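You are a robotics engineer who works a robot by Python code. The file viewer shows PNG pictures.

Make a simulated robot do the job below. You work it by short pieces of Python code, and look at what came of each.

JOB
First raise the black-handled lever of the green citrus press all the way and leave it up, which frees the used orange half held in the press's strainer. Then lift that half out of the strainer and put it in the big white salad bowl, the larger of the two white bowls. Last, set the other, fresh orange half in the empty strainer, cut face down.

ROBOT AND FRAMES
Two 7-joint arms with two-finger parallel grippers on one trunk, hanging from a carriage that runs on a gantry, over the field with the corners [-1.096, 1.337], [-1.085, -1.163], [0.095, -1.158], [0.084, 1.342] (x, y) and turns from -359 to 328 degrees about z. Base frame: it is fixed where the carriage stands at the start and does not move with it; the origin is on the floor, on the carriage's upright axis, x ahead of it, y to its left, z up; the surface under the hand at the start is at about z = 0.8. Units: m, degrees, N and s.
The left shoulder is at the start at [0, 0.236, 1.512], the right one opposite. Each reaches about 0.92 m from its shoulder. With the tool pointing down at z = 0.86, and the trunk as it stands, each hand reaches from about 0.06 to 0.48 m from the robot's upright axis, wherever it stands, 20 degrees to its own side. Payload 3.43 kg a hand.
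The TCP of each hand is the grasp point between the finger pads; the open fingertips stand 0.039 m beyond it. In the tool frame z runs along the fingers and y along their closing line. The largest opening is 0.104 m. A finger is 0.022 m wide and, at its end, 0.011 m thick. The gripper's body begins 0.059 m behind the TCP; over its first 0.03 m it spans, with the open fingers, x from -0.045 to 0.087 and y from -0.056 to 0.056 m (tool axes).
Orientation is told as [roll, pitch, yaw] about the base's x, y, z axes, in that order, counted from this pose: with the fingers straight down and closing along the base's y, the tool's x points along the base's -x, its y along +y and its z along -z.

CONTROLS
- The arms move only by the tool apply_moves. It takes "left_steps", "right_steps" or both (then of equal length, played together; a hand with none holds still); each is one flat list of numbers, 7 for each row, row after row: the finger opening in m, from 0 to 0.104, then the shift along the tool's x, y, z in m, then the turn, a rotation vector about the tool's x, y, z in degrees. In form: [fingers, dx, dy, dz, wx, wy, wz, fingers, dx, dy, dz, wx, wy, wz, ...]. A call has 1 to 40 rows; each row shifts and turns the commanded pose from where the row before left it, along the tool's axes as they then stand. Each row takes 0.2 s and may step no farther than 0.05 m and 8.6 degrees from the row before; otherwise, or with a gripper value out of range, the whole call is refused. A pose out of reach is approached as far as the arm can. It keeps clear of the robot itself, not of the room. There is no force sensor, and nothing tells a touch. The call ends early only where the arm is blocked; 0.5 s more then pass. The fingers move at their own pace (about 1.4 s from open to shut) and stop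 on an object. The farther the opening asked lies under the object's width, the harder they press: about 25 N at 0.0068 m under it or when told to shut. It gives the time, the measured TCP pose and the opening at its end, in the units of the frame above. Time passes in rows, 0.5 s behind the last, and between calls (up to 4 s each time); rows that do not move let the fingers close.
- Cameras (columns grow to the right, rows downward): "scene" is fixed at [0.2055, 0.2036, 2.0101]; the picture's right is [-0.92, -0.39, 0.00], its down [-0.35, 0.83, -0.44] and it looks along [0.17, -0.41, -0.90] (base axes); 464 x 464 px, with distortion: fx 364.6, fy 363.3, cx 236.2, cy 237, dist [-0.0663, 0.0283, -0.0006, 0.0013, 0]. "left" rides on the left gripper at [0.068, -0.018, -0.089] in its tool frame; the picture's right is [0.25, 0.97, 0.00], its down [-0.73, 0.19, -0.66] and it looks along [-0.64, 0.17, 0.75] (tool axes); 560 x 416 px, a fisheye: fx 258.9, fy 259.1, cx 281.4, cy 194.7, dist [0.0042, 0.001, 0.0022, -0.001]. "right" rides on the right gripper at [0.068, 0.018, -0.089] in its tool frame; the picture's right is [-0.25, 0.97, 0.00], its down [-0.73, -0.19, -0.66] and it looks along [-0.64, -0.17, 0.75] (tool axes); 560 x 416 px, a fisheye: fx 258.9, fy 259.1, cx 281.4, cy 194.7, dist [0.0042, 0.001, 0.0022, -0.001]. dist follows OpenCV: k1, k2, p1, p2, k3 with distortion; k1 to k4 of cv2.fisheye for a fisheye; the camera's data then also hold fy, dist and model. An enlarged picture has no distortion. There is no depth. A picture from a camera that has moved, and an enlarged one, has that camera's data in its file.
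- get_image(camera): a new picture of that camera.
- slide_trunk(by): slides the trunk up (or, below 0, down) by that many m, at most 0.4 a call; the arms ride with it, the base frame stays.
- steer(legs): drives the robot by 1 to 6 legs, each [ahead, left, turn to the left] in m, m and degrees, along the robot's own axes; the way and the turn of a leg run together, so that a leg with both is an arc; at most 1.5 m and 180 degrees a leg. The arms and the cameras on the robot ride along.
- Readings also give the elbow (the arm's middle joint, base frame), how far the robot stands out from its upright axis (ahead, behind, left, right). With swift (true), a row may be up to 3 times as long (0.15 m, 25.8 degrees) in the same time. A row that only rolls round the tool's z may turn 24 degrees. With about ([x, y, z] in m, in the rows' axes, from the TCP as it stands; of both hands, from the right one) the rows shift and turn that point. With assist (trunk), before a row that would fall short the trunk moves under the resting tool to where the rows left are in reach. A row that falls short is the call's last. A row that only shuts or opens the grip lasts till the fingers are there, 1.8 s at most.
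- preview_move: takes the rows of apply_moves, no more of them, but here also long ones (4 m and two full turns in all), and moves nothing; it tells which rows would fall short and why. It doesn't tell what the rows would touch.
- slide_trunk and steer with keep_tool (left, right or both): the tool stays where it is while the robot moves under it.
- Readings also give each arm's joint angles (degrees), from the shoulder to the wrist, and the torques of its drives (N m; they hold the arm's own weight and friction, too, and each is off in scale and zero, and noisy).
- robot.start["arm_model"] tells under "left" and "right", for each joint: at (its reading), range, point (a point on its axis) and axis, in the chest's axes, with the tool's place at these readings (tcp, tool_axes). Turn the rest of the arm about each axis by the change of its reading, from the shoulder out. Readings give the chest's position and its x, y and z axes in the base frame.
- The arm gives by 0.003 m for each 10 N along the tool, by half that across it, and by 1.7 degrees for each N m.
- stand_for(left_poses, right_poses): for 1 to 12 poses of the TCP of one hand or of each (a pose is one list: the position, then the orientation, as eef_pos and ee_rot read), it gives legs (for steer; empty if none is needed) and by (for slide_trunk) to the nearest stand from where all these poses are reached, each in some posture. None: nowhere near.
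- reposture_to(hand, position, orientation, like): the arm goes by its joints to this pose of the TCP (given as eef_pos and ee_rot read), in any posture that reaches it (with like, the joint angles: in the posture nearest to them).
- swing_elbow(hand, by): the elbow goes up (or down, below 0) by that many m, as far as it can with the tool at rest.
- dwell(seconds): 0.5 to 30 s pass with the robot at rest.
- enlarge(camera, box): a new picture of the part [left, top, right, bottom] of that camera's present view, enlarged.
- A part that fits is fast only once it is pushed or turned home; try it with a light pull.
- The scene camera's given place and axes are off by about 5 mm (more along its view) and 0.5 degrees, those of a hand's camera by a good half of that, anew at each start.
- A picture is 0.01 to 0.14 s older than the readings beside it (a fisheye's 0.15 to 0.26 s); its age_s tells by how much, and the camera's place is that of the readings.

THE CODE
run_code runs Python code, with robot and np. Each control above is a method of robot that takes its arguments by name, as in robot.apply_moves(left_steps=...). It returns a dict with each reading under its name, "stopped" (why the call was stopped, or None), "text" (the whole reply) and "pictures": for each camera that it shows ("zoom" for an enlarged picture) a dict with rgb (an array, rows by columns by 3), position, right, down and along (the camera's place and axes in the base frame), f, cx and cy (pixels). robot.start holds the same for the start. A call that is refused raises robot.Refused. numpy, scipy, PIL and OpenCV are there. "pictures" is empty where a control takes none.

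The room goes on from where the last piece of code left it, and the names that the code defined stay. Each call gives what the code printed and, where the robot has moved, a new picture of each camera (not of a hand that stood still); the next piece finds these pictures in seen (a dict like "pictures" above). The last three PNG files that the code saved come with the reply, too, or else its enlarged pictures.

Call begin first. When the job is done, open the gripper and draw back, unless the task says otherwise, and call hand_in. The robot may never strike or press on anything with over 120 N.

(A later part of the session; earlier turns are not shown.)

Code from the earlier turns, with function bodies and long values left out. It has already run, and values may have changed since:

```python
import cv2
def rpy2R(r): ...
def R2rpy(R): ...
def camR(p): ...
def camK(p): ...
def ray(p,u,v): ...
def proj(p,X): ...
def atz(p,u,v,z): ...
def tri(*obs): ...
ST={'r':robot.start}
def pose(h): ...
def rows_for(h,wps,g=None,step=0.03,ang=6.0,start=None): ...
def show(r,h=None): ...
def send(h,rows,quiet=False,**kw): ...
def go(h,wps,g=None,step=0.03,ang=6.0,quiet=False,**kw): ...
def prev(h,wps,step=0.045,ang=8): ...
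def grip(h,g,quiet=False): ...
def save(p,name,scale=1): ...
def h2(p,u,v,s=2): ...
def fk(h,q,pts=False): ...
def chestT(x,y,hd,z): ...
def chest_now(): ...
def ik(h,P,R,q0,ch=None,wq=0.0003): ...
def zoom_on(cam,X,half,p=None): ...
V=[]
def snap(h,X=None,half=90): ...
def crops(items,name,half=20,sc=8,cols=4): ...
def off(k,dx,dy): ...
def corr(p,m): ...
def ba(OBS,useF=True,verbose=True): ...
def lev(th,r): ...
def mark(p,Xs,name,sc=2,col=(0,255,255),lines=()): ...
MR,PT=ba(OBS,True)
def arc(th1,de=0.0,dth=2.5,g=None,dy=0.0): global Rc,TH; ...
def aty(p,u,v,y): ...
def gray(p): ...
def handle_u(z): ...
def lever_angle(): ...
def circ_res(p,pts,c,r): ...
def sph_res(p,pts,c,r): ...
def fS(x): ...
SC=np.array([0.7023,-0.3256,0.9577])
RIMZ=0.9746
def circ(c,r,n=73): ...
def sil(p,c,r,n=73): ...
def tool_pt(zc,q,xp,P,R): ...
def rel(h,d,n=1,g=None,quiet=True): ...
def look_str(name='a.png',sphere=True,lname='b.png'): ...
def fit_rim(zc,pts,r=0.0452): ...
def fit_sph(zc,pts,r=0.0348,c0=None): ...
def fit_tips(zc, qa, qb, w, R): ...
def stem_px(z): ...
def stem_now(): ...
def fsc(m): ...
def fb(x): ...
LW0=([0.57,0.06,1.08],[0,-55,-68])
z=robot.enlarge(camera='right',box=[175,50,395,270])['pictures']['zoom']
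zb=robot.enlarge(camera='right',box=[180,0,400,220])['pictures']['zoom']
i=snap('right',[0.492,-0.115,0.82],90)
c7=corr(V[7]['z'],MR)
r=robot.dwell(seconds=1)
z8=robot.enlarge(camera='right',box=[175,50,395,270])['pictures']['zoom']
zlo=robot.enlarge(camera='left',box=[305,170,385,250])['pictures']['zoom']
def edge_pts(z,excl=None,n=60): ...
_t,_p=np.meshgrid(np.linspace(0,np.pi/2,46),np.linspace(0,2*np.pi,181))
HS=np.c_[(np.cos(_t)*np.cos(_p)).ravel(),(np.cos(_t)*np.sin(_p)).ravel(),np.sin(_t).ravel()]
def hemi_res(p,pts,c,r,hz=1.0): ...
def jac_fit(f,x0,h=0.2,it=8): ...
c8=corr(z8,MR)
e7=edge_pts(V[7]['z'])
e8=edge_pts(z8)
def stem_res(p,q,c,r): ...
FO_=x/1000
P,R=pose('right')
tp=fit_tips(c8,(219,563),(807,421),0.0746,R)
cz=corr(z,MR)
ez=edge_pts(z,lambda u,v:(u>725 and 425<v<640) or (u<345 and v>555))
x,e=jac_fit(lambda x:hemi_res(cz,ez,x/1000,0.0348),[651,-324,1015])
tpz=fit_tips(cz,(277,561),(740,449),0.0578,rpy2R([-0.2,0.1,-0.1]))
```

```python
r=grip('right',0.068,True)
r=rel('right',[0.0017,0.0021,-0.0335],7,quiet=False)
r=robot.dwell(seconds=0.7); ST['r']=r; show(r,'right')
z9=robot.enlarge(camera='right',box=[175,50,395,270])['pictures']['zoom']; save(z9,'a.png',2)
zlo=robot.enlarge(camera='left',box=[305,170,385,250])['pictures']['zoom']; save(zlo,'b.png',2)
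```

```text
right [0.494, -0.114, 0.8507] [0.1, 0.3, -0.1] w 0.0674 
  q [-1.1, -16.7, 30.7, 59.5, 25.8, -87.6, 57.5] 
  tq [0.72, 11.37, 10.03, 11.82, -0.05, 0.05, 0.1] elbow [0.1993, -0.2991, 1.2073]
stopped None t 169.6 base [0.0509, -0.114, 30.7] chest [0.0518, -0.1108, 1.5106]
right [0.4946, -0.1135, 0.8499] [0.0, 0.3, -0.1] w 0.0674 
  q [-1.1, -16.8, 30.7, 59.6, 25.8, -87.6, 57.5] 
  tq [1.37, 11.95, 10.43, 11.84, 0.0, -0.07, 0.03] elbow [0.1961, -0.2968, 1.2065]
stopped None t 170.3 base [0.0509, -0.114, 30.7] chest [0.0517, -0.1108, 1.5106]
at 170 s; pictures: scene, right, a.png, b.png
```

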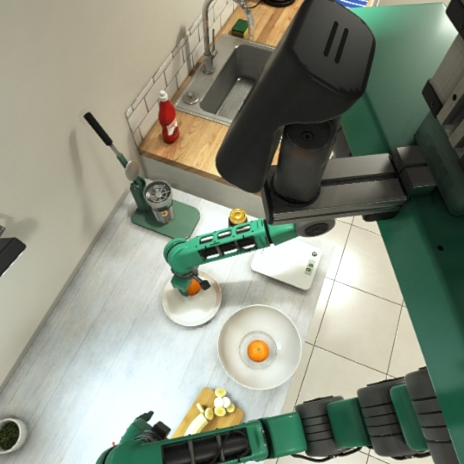

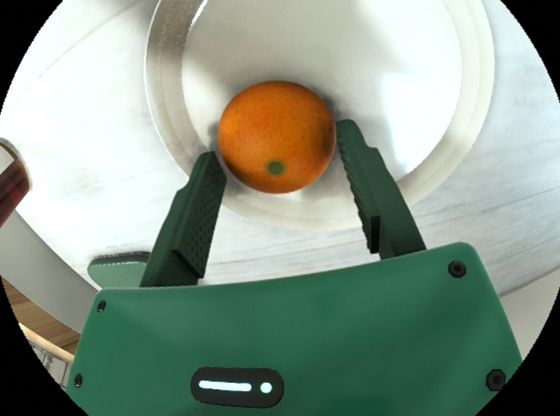

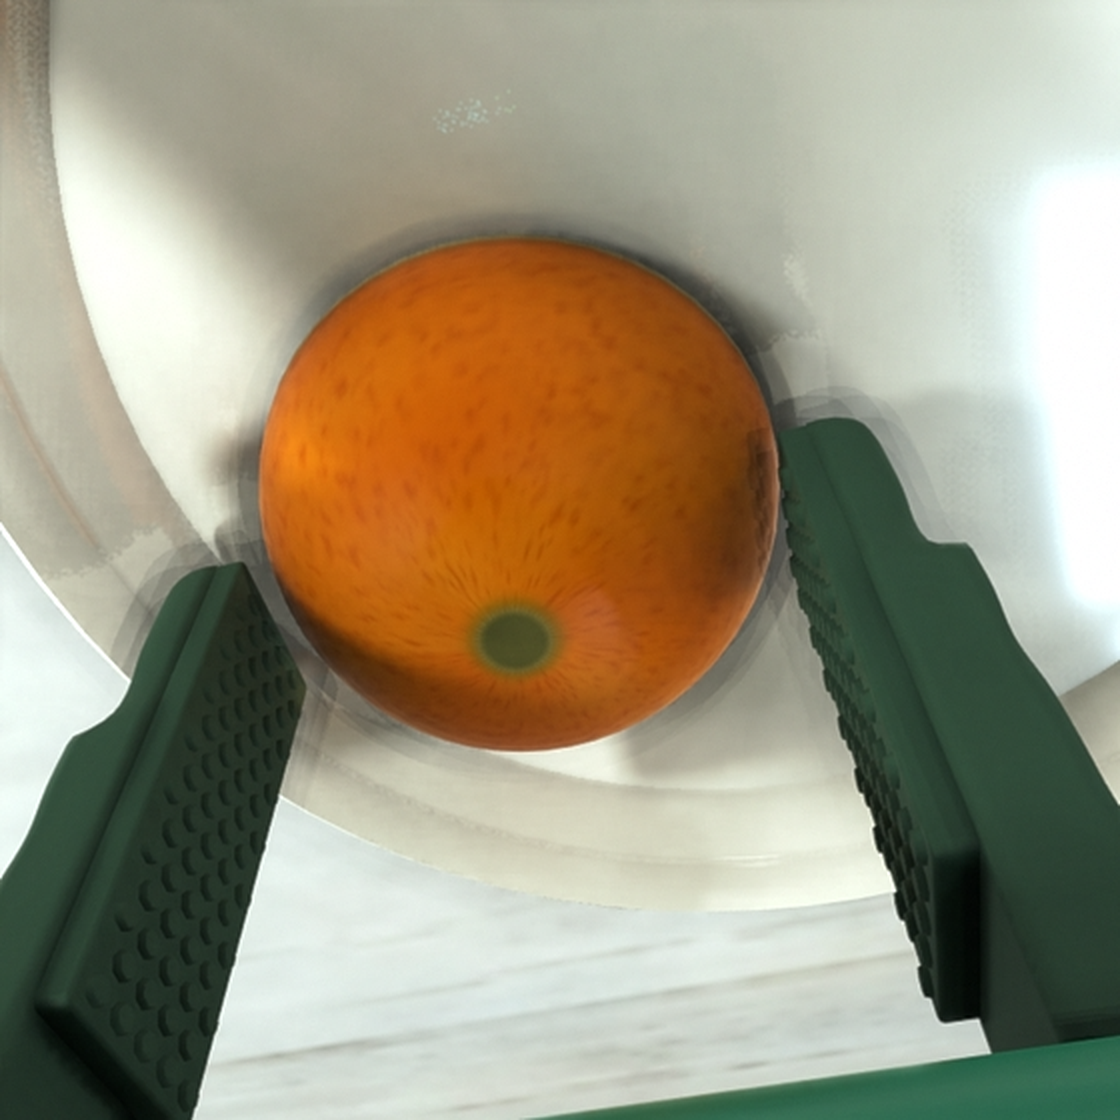

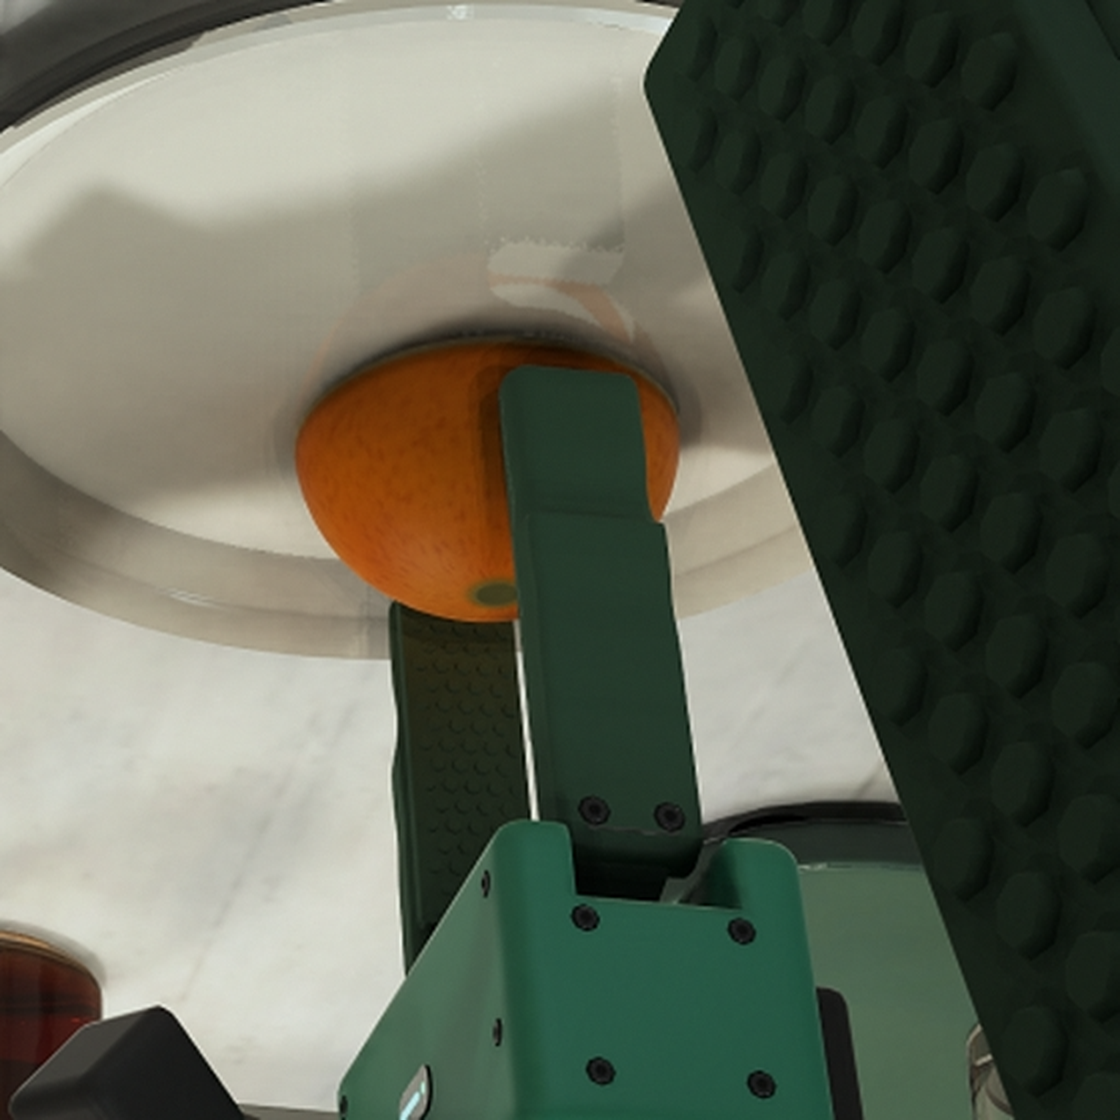

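```python
c9=corr(z9,MR); e9=edge_pts(z9); P,R=pose('right')
x,e=jac_fit(lambda x:hemi_res(c9,e9,x/1000,0.0348),[492,-114,805]); tp=fit_tips(c9,(245,562),(779,432),0.0674,R); print(x,e,'tips-half',tp-x/1000)
x,e=jac_fit(lambda x:np.r_[hemi_res(c7,e7,x[:3]/1000,x[3]/1000),hemi_res(c8,e8,x[:3]/1000,x[3]/1000),hemi_res(c9,e9,x[:3]/1000,x[3]/1000)],[492,-114,805,34.8]); print('three views',x,e,tp-x[:3]/1000)
pts=[(268,490),(290,385),(370,295),(510,251),(640,278),(720,345),(700,675),(620,738),(520,759),(420,738),(345,685)]
pts=np.array([h2(cz,*a)[1:] for a in pts])
x,e=jac_fit(lambda x:hemi_res(cz,pts,x/1000,0.0348),[651,-324,1015]); print('used half',x,e,'tips-half',tpz-x/1000)
```

```text
[ 491.9771 -113.3347  803.4756] 1.022522814577986 tips-half [0.0016 0.0004 0.0162]
three views [ 498.2332 -115.3096  792.971    36.9391] 2.405708302161687 [-0.0047  0.0024  0.0267]
used half [ 652.0053 -324.9747 1014.8201] 0.8370528812261764 tips-half [0.     0.0006 0.0178]
at 170 s; pictures: none, as the robot has not moved
```

```python
r=rel('right',[-0.0016,0.0002,-0.0003],1,quiet=False)
r=grip('right',0.0555); r=robot.dwell(seconds=0.8); ST['r']=r; show(r,'right'); print(stem_now())
r=rel('right',[0,0,0.010],5,quiet=False)
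r=robot.dwell(seconds=1.0); ST['r']=r; print(r['right_width'],stem_now())
r=robot.dwell(seconds=4.0); ST['r']=r; print(r['right_width'],stem_now())
z10=robot.enlarge(camera='right',box=[175,50,395,270])['pictures']['zoom']; save(z10,'a.png',2)
zlo=robot.enlarge(camera='left',box=[305,170,385,250])['pictures']['zoom']; save(zlo,'b.png',2)
```

```text
right [0.4917, -0.1133, 0.8504] [0.0, 0.3, -0.2] w 0.0674 
  q [-1.3, -17.0, 30.7, 59.7, 25.8, -87.6, 57.7] 
  tq [0.86, 11.7, 10.51, 12.29, -0.04, 0.03, 0.06] elbow [0.1961, -0.2968, 1.2065]
stopped None t 171.0 base [0.0509, -0.114, 30.7] chest [0.0516, -0.1108, 1.5106]
right [0.4923, -0.1134, 0.8518] [0.0, 0.4, -0.2] w 0.0587 
  q [-1.3, -16.8, 30.7, 59.6, 25.8, -87.6, 57.7] 
  tq [1.32, 12.93, 10.57, 11.72, -0.06, 0.02, -0.02] elbow [0.1961, -0.2968, 1.2065]
stopped None t 172.3 base [0.0509, -0.114, 30.7] chest [0.0517, -0.1108, 1.5106]
right [0.4924, -0.1133, 0.8518] [0.0, 0.3, -0.2] w 0.0584 
  q [-1.3, -16.8, 30.7, 59.6, 25.8, -87.6, 57.7] 
  tq [1.3, 12.35, 10.53, 12.29, 0.01, -0.07, 0.02] elbow [0.1961, -0.2968, 1.2065]
stopped None t 173.1 base [0.0509, -0.114, 30.7] chest [0.0517, -0.1108, 1.5106]
(array([281.01, 326.54]), np.int32(8737))
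right [0.4917, -0.1145, 0.8604] [0.0, 0.3, -0.1] w 0.0584 
  q [-1.4, -18.4, 32.0, 61.3, 26.5, -89.4, 58.5] 
  tq [1.41, 11.93, 10.5, 11.91, 0.06, -0.12, 0.07] elbow [0.1962, -0.3041, 1.2111]
stopped None t 174.5 base [0.0509, -0.114, 30.7] chest [0.0517, -0.1108, 1.5106]
0.0584 (array([280.92, 326.53]), np.int32(8810))
0.0584 (array([280.83, 326.44]), np.int32(8777))
at 179 s; pictures: scene, right, a.png, b.png
```

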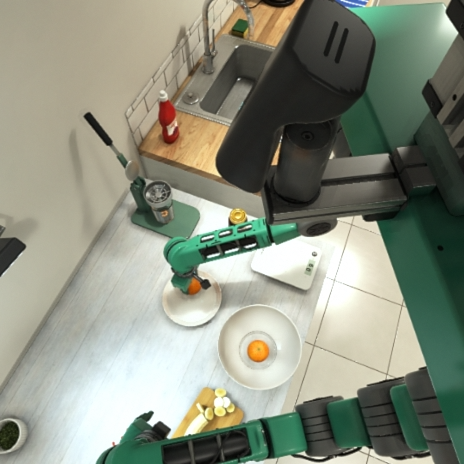

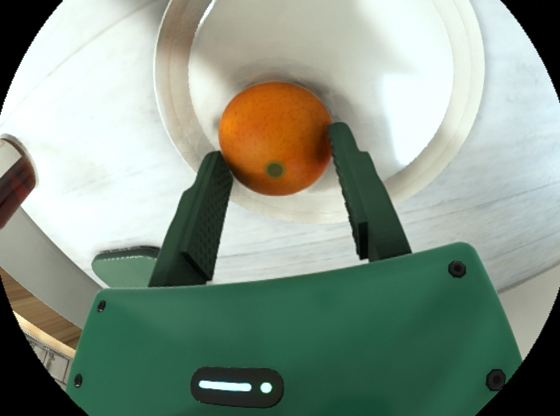

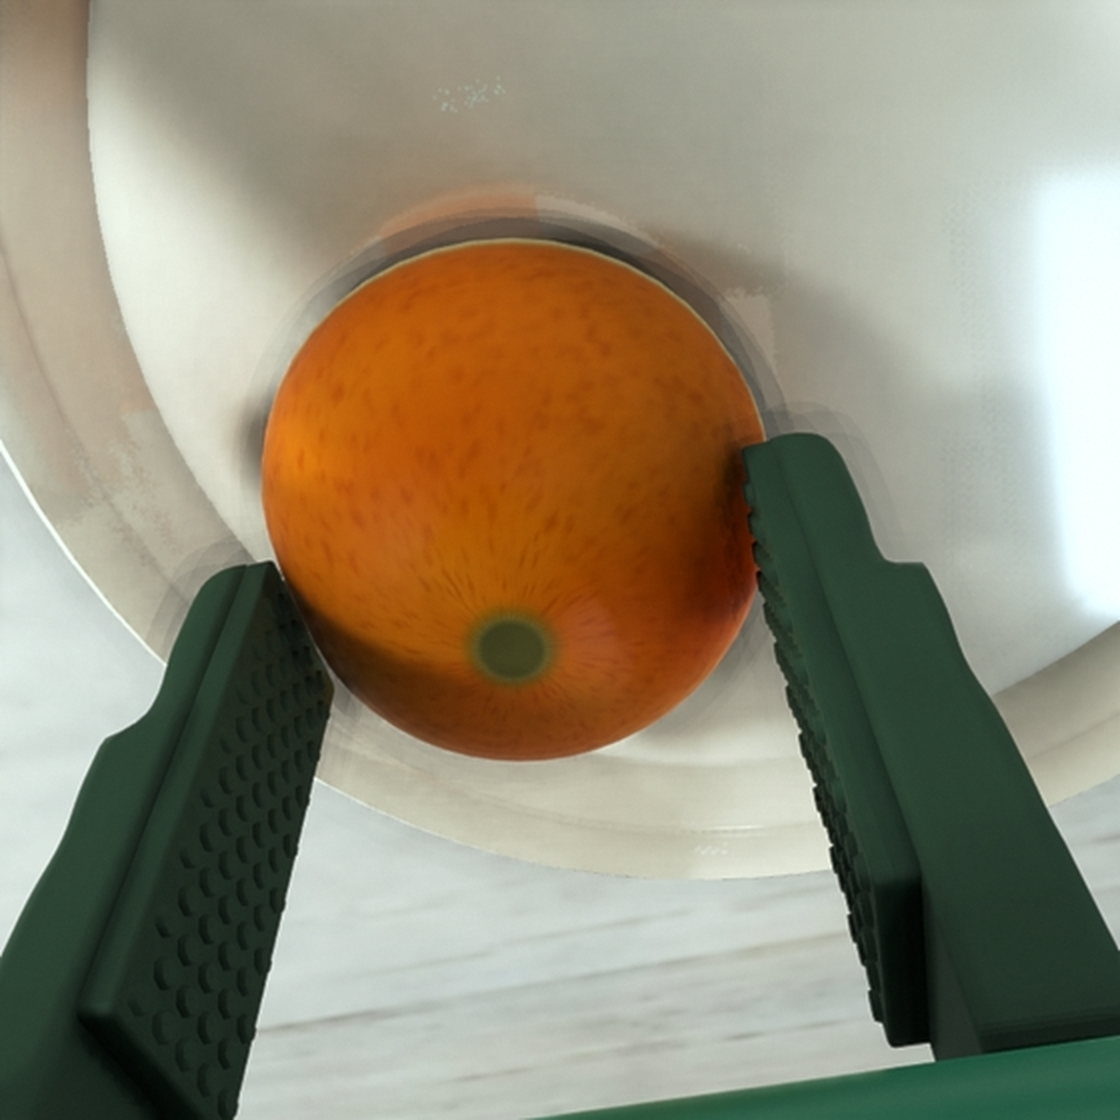

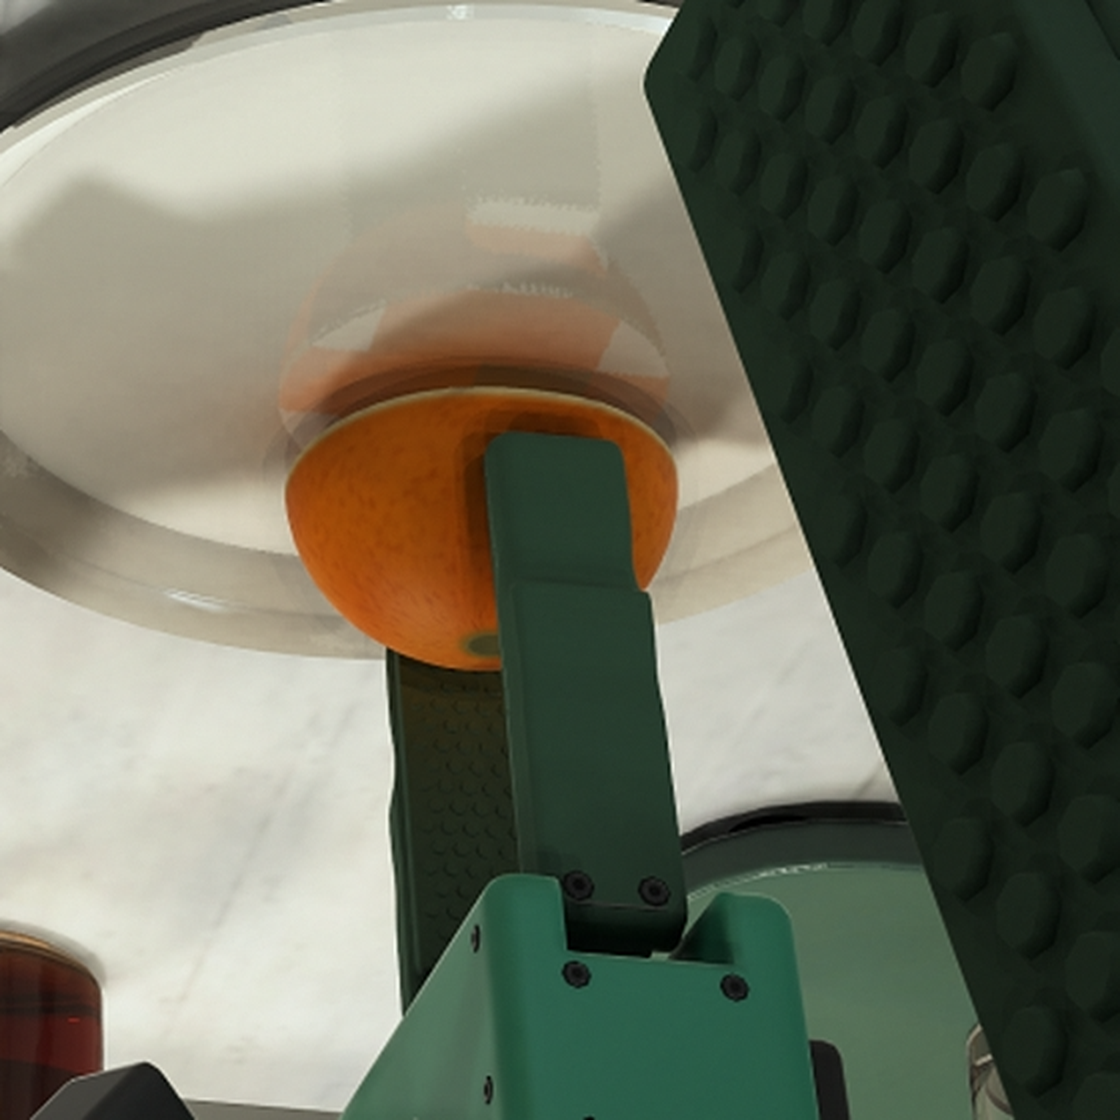

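```python
r=go('right',[([0.492,-0.115,0.92],[0,0,0]),([0.53,-0.20,1.03],[0,0,0]),([0.63,-0.31,1.055],[0,0,0]),([0.7022,-0.3252,1.05],[0,0,0])],step=0.011,ang=2)
r=robot.dwell(seconds=0.8); ST['r']=r; show(r,'right'); print(stem_now())
r=go('left',[LW0],step=0.02,ang=4)
r=robot.dwell(seconds=0.8); ST['r']=r; show(r,'right')
z11=robot.enlarge(camera='right',box=[175,50,395,270])['pictures']['zoom']
mark(corr(z11,MR),[],'a.png',lines=[circ([SC[0],SC[1],RIMZ],0.0452)])
zl=robot.enlarge(camera='left',box=[210,70,300,160])['pictures']['zoom']; save(zl,'b.png',2)
```

```text
right [0.7017, -0.3247, 1.0512] [0.0, -0.3, 0.3] w 0.0584 
  q [31.8, 2.9, 41.7, 52.3, 40.3, -119.1, 38.9] 
  tq [1.14, 21.23, 13.64, 13.61, -0.01, -0.02, 0.04] elbow [0.3248, -0.3154, 1.2592]
stopped None t 188.8 base [0.0509, -0.114, 30.7] chest [0.0531, -0.1118, 1.5077]
right [0.7018, -0.3247, 1.0514] [-0.2, -0.5, 0.3] w 0.0584 
  q [31.8, 2.9, 41.7, 52.3, 40.3, -119.1, 38.9] 
  tq [1.31, 21.9, 13.56, 13.35, -0.01, -0.08, 0.04] elbow [0.3248, -0.3154, 1.2592]
stopped None t 189.6 base [0.0509, -0.114, 30.7] chest [0.0531, -0.1118, 1.5078]
(array([279.31, 326.58]), np.int32(9414))
left [0.5714, 0.055, 1.0791] [-0.4, -54.7, -68.1] w 0.1043 
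  q [-18.3, 34.8, 0.6, 50.9, 84.0, -96.4, -58.3] 
  tq [0.02, 20.24, 16.9, 10.3, 1.01, 0.43, 0.1] elbow [0.1421, 0.1378, 1.2643]
stopped None t 193.6 base [0.0509, -0.114, 30.7] chest [0.0531, -0.1117, 1.5077]
right [0.7018, -0.3246, 1.0514] [-0.2, -0.5, 0.3] w 0.0584 
  q [31.8, 2.9, 41.7, 52.3, 40.3, -119.1, 38.9] 
  tq [1.13, 21.89, 13.5, 13.09, 0.0, -0.05, 0.03] elbow [0.3248, -0.3154, 1.2592]
stopped None t 194.4 base [0.0509, -0.114, 30.7] chest [0.0531, -0.1118, 1.5078]
at 194 s; pictures: scene, right, left, a.png, b.png
```

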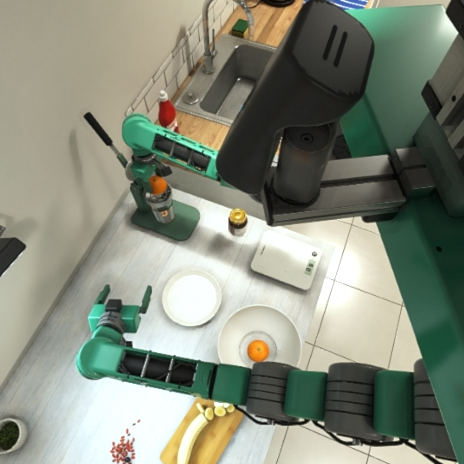

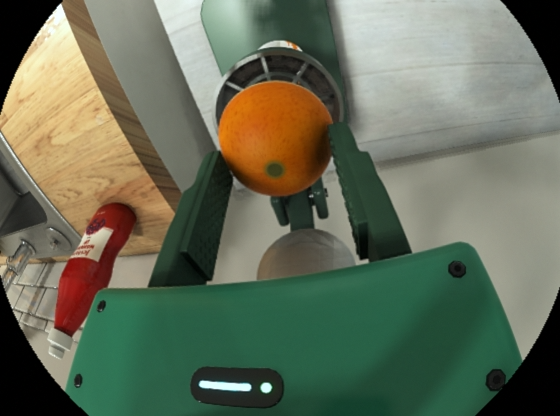

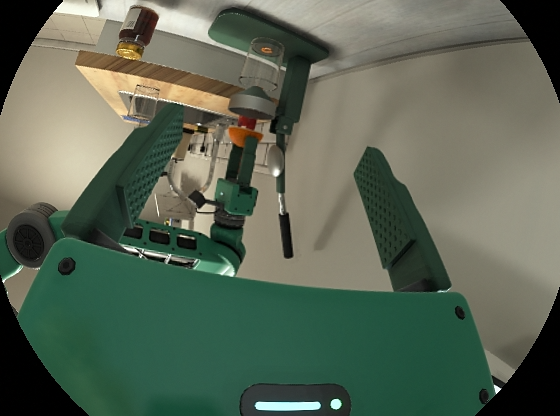

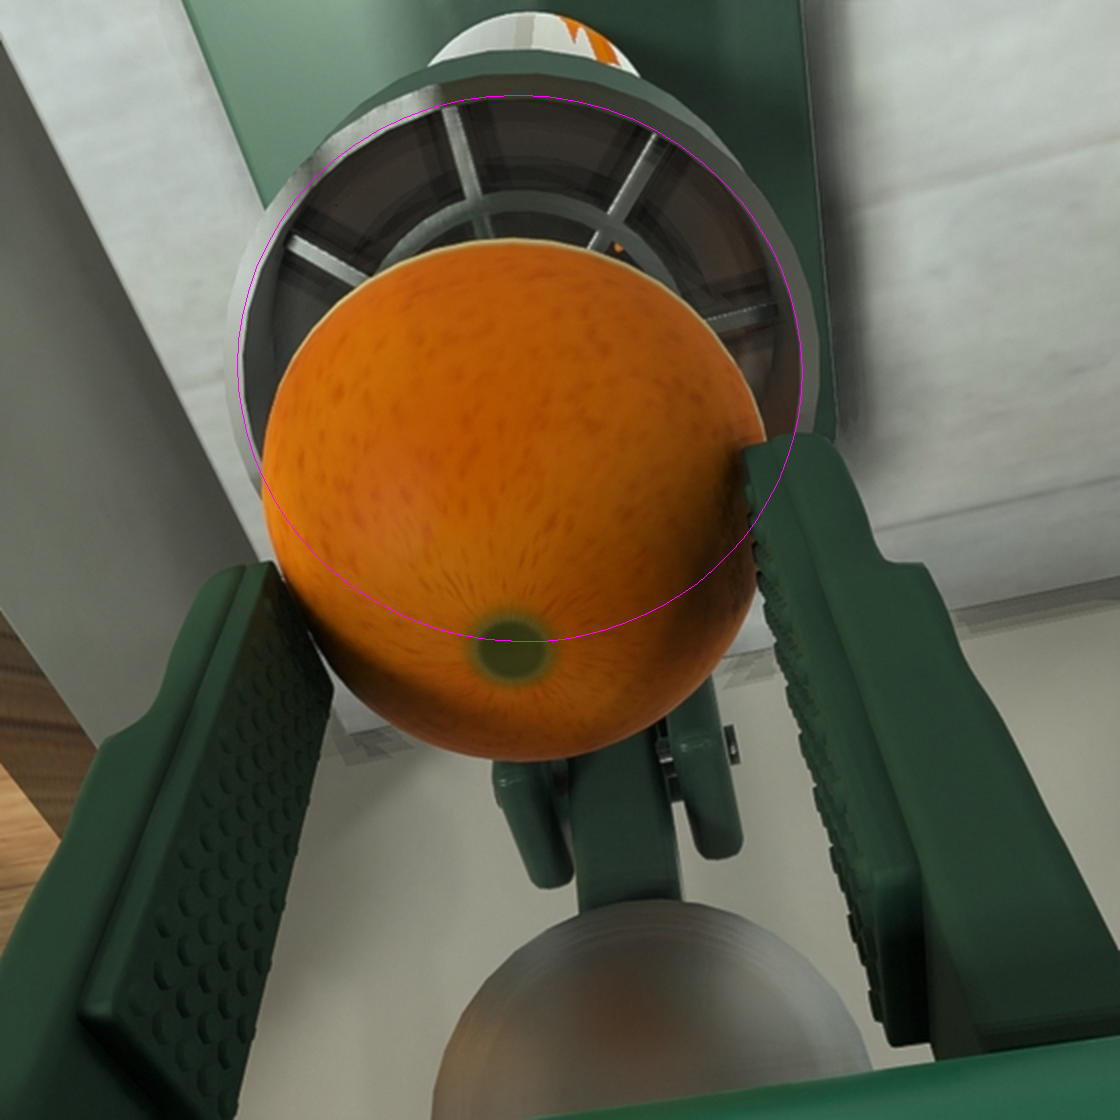

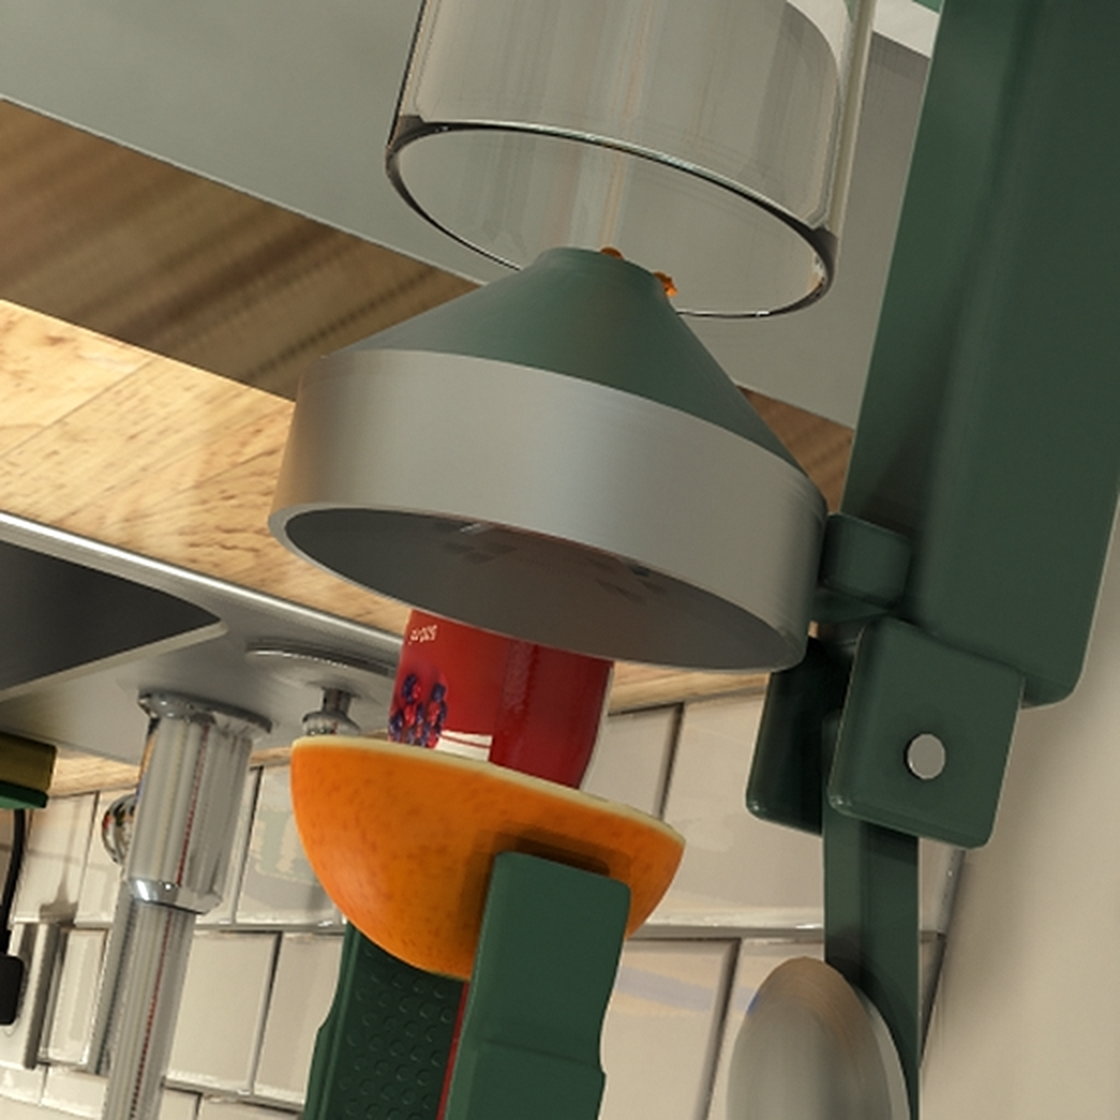

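```python
r=rel('right',[0.0003,-0.0003,-0.040],10,quiet=False)
r=robot.dwell(seconds=0.8); ST['r']=r; show(r,'right')
z12=robot.enlarge(camera='right',box=[175,50,395,270])['pictures']['zoom']; save(z12,'a.png',2)
zl=robot.enlarge(camera='left',box=[210,70,300,160])['pictures']['zoom']; save(zl,'b.png',2)
```

```text
right [0.7002, -0.326, 1.0137] [-0.1, -0.3, 0.3] w 0.0584 
  q [31.9, 4.8, 37.1, 50.1, 36.3, -111.8, 34.9] 
  tq [1.33, 21.3, 13.47, 13.7, -0.06, 0.08, -0.01] elbow [0.3216, -0.3177, 1.2528]
stopped None t 196.8 base [0.0509, -0.114, 30.7] chest [0.0531, -0.1118, 1.5078]
right [0.7001, -0.3258, 1.0138] [-0.2, -0.5, 0.3] w 0.0584 
  q [31.9, 4.7, 37.2, 50.1, 36.4, -111.8, 34.9] 
  tq [1.37, 21.78, 13.42, 13.08, 0.01, -0.07, 0.03] elbow [0.3222, -0.3166, 1.2528]
stopped None t 197.6 base [0.0509, -0.114, 30.7] chest [0.0531, -0.1118, 1.5078]
at 198 s; pictures: scene, right, a.png, b.png
```

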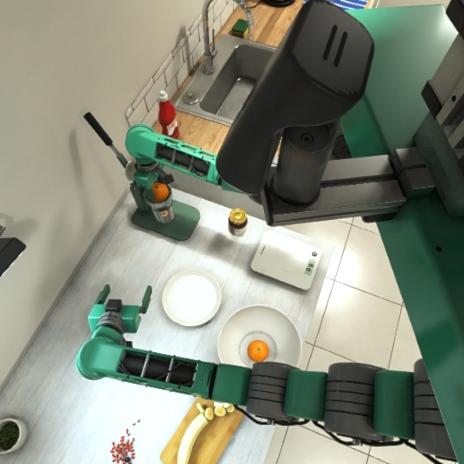

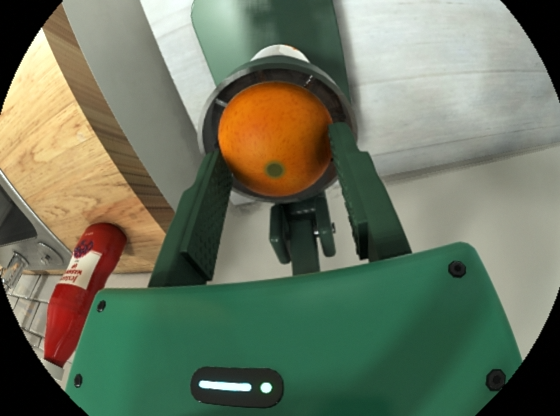

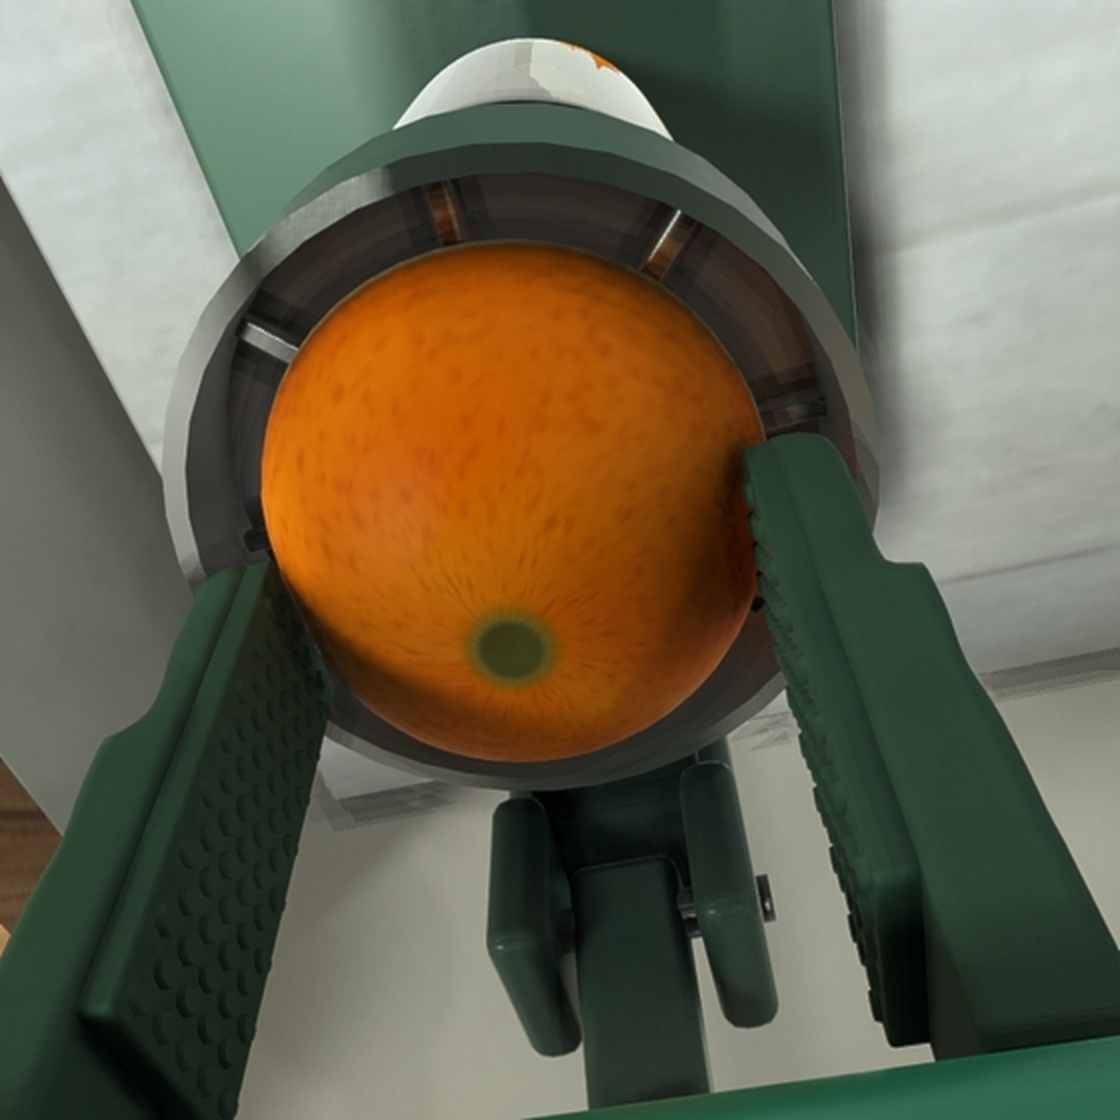

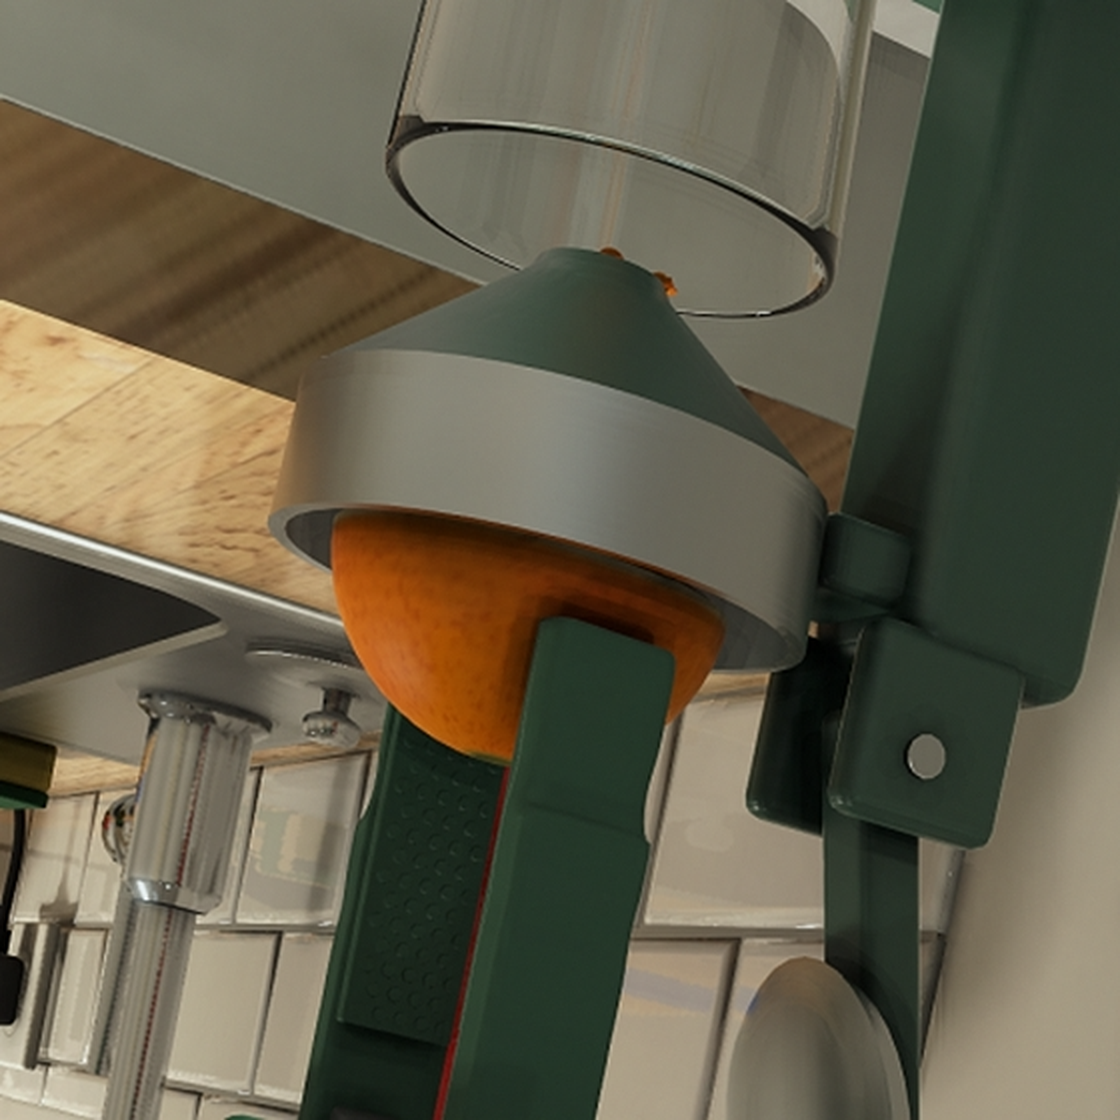

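```python
r=rel('right',[0.0004,0.0005,-0.005],3,quiet=False)
t0=np.array(r['right_joint torques'])
for k in range(7):
    r=rel('right',[0,0,-0.0013],2); t=np.array(r['right_joint torques']); print(r['right_eef_pos'],r['right_ee_rot'],r['right_width'],t-t0)
    if t[3]-t0[3]<-0.9: break
r=robot.dwell(seconds=0.5); ST['r']=r; show(r,'right')
z13=robot.enlarge(camera='right',box=[175,50,395,270])['pictures']['zoom']; save(z13,'a.png',2)
zl=robot.enlarge(camera='left',box=[210,70,300,160])['pictures']['zoom']; save(zl,'b.png',2)
```

```text
right [0.7027, -0.3248, 1.0073] [0.0, -0.3, 0.3] w 0.0584 
  q [31.8, 5.3, 36.4, 49.5, 35.8, -110.7, 34.4] 
  tq [1.59, 21.58, 13.64, 13.51, -0.03, 0.04, 0.0] elbow [0.3228, -0.3178, 1.2532]
stopped None t 198.6 base [0.0509, -0.114, 30.7] chest [0.053, -0.1118, 1.5078]
[0.7007, -0.3234, 1.0055] [0.0, -0.3, 0.3] 0.0584 [-0.56  0.67 -0.29 -0.41 -0.02 -0.03 -0.01]
[0.7008, -0.3234, 1.0056] [-0.1, -0.5, 0.3] 0.0584 [-0.41  0.11 -0.45 -0.34 -0.04  0.02 -0.01]
[0.7024, -0.3247, 1.0048] [-0.1, -0.5, 0.3] 0.0584 [-0.4  -0.23 -0.52 -0.2  -0.04 -0.01  0.03]
[0.7005, -0.3233, 1.0037] [-0.1, -0.5, 0.3] 0.0584 [ 0.18  0.87 -0.5  -0.7   0.06 -0.04  0.01]
[0.7004, -0.3231, 1.0033] [-0.1, -0.5, 0.3] 0.0584 [-0.21  0.32 -0.41 -0.14  0.08 -0.12  0.06]
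[0.7012, -0.3236, 1.0009] [-0.1, -0.5, 0.3] 0.0584 [ 0.07  0.81 -0.48 -0.29  0.05 -0.04 -0.01]
[0.7031, -0.3243, 1.0007] [-0.1, -0.6, 0.3] 0.0584 [ 0.41 -0.57 -1.39 -1.42 -0.1  -0.13  0.02]
right [0.7031, -0.3243, 1.0005] [-0.1, -0.5, 0.3] w 0.0584 
  q [31.8, 5.5, 35.6, 49.1, 35.1, -109.3, 33.8] 
  tq [1.76, 19.17, 12.11, 11.63, -0.13, -0.31, 0.05] elbow [0.322, -0.3179, 1.2494]
stopped None t 203.6 base [0.0509, -0.114, 30.7] chest [0.0533, -0.1118, 1.5078]
at 204 s; pictures: scene, right, a.png, b.png
```

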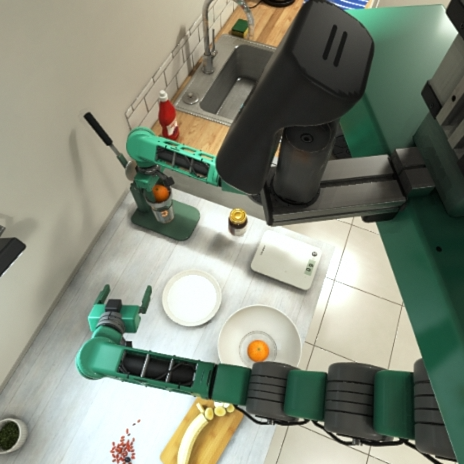

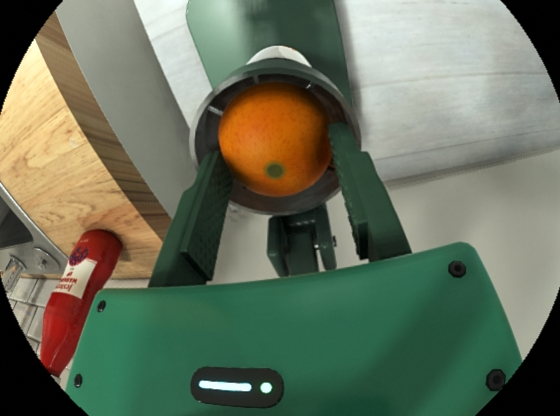

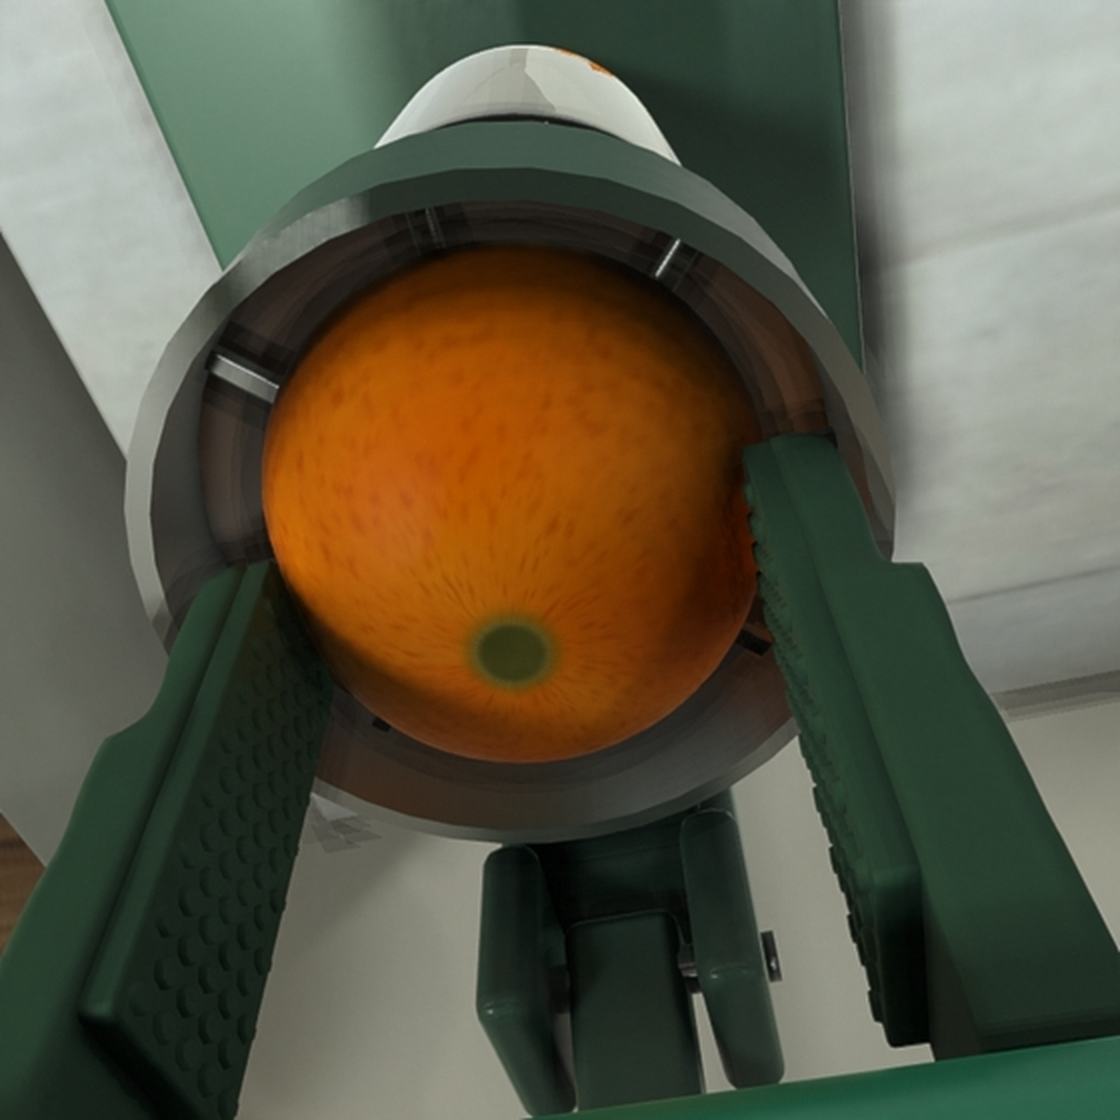

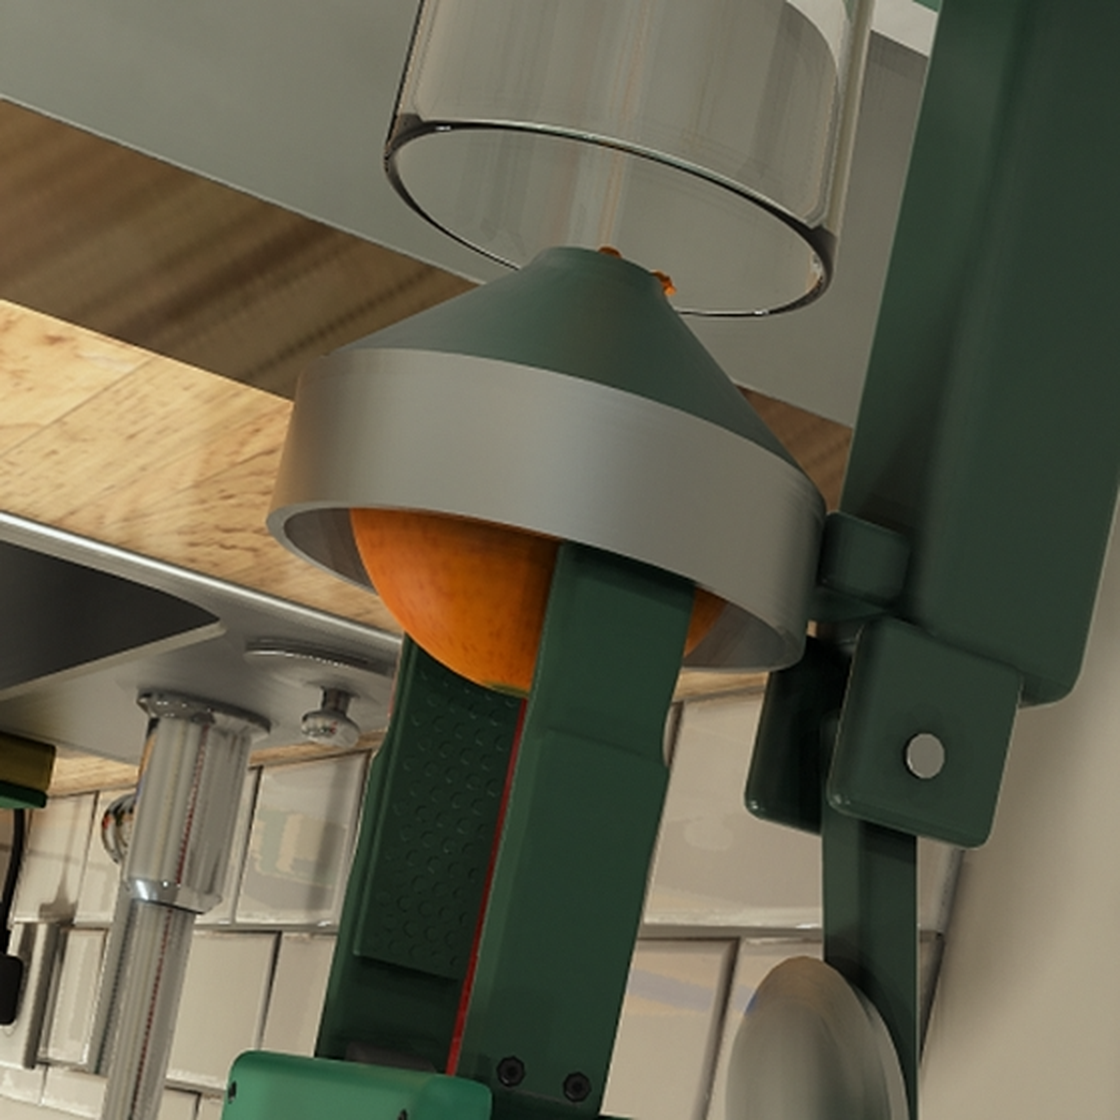

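```python
r=grip('right',0.0625); r=robot.dwell(seconds=0.6); ST['r']=r; show(r,'right')
r=rel('right',[0,0,0.009],5,quiet=False)
r=robot.dwell(seconds=0.5); ST['r']=r
z14=robot.enlarge(camera='right',box=[175,50,395,270])['pictures']['zoom']; save(z14,'a.png',2)
zl=robot.enlarge(camera='left',box=[210,70,300,160])['pictures']['zoom']; save(zl,'b.png',2)
```

```text
right [0.7015, -0.3251, 1.0002] [0.0, -0.6, 0.3] w 0.0627 
  q [31.9, 5.5, 35.6, 49.2, 35.1, -109.2, 33.6] 
  tq [1.59, 18.77, 11.45, 10.9, -0.01, -0.19, 0.01] elbow [0.322, -0.3179, 1.2494]
stopped None t 204.4 base [0.0509, -0.114, 30.7] chest [0.0533, -0.1119, 1.5078]
right [0.7015, -0.3252, 1.0002] [0.0, -0.6, 0.3] w 0.0627 
  q [31.9, 5.4, 35.6, 49.2, 35.2, -109.2, 33.6] 
  tq [1.35, 18.79, 11.51, 10.8, -0.04, -0.17, 0.02] elbow [0.322, -0.3179, 1.2494]
stopped None t 205.0 base [0.0509, -0.114, 30.7] chest [0.0533, -0.1119, 1.5078]
right [0.7013, -0.324, 1.007] [-0.1, -0.5, 0.3] w 0.0632 
  q [31.8, 5.1, 36.5, 49.5, 35.7, -110.5, 34.3] 
  tq [1.39, 21.92, 13.33, 12.98, 0.01, -0.09, -0.01] elbow [0.3237, -0.3142, 1.2495]
stopped None t 206.5 base [0.0509, -0.114, 30.7] chest [0.0531, -0.1118, 1.5077]
at 207 s; pictures: scene, right, a.png, b.png
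```

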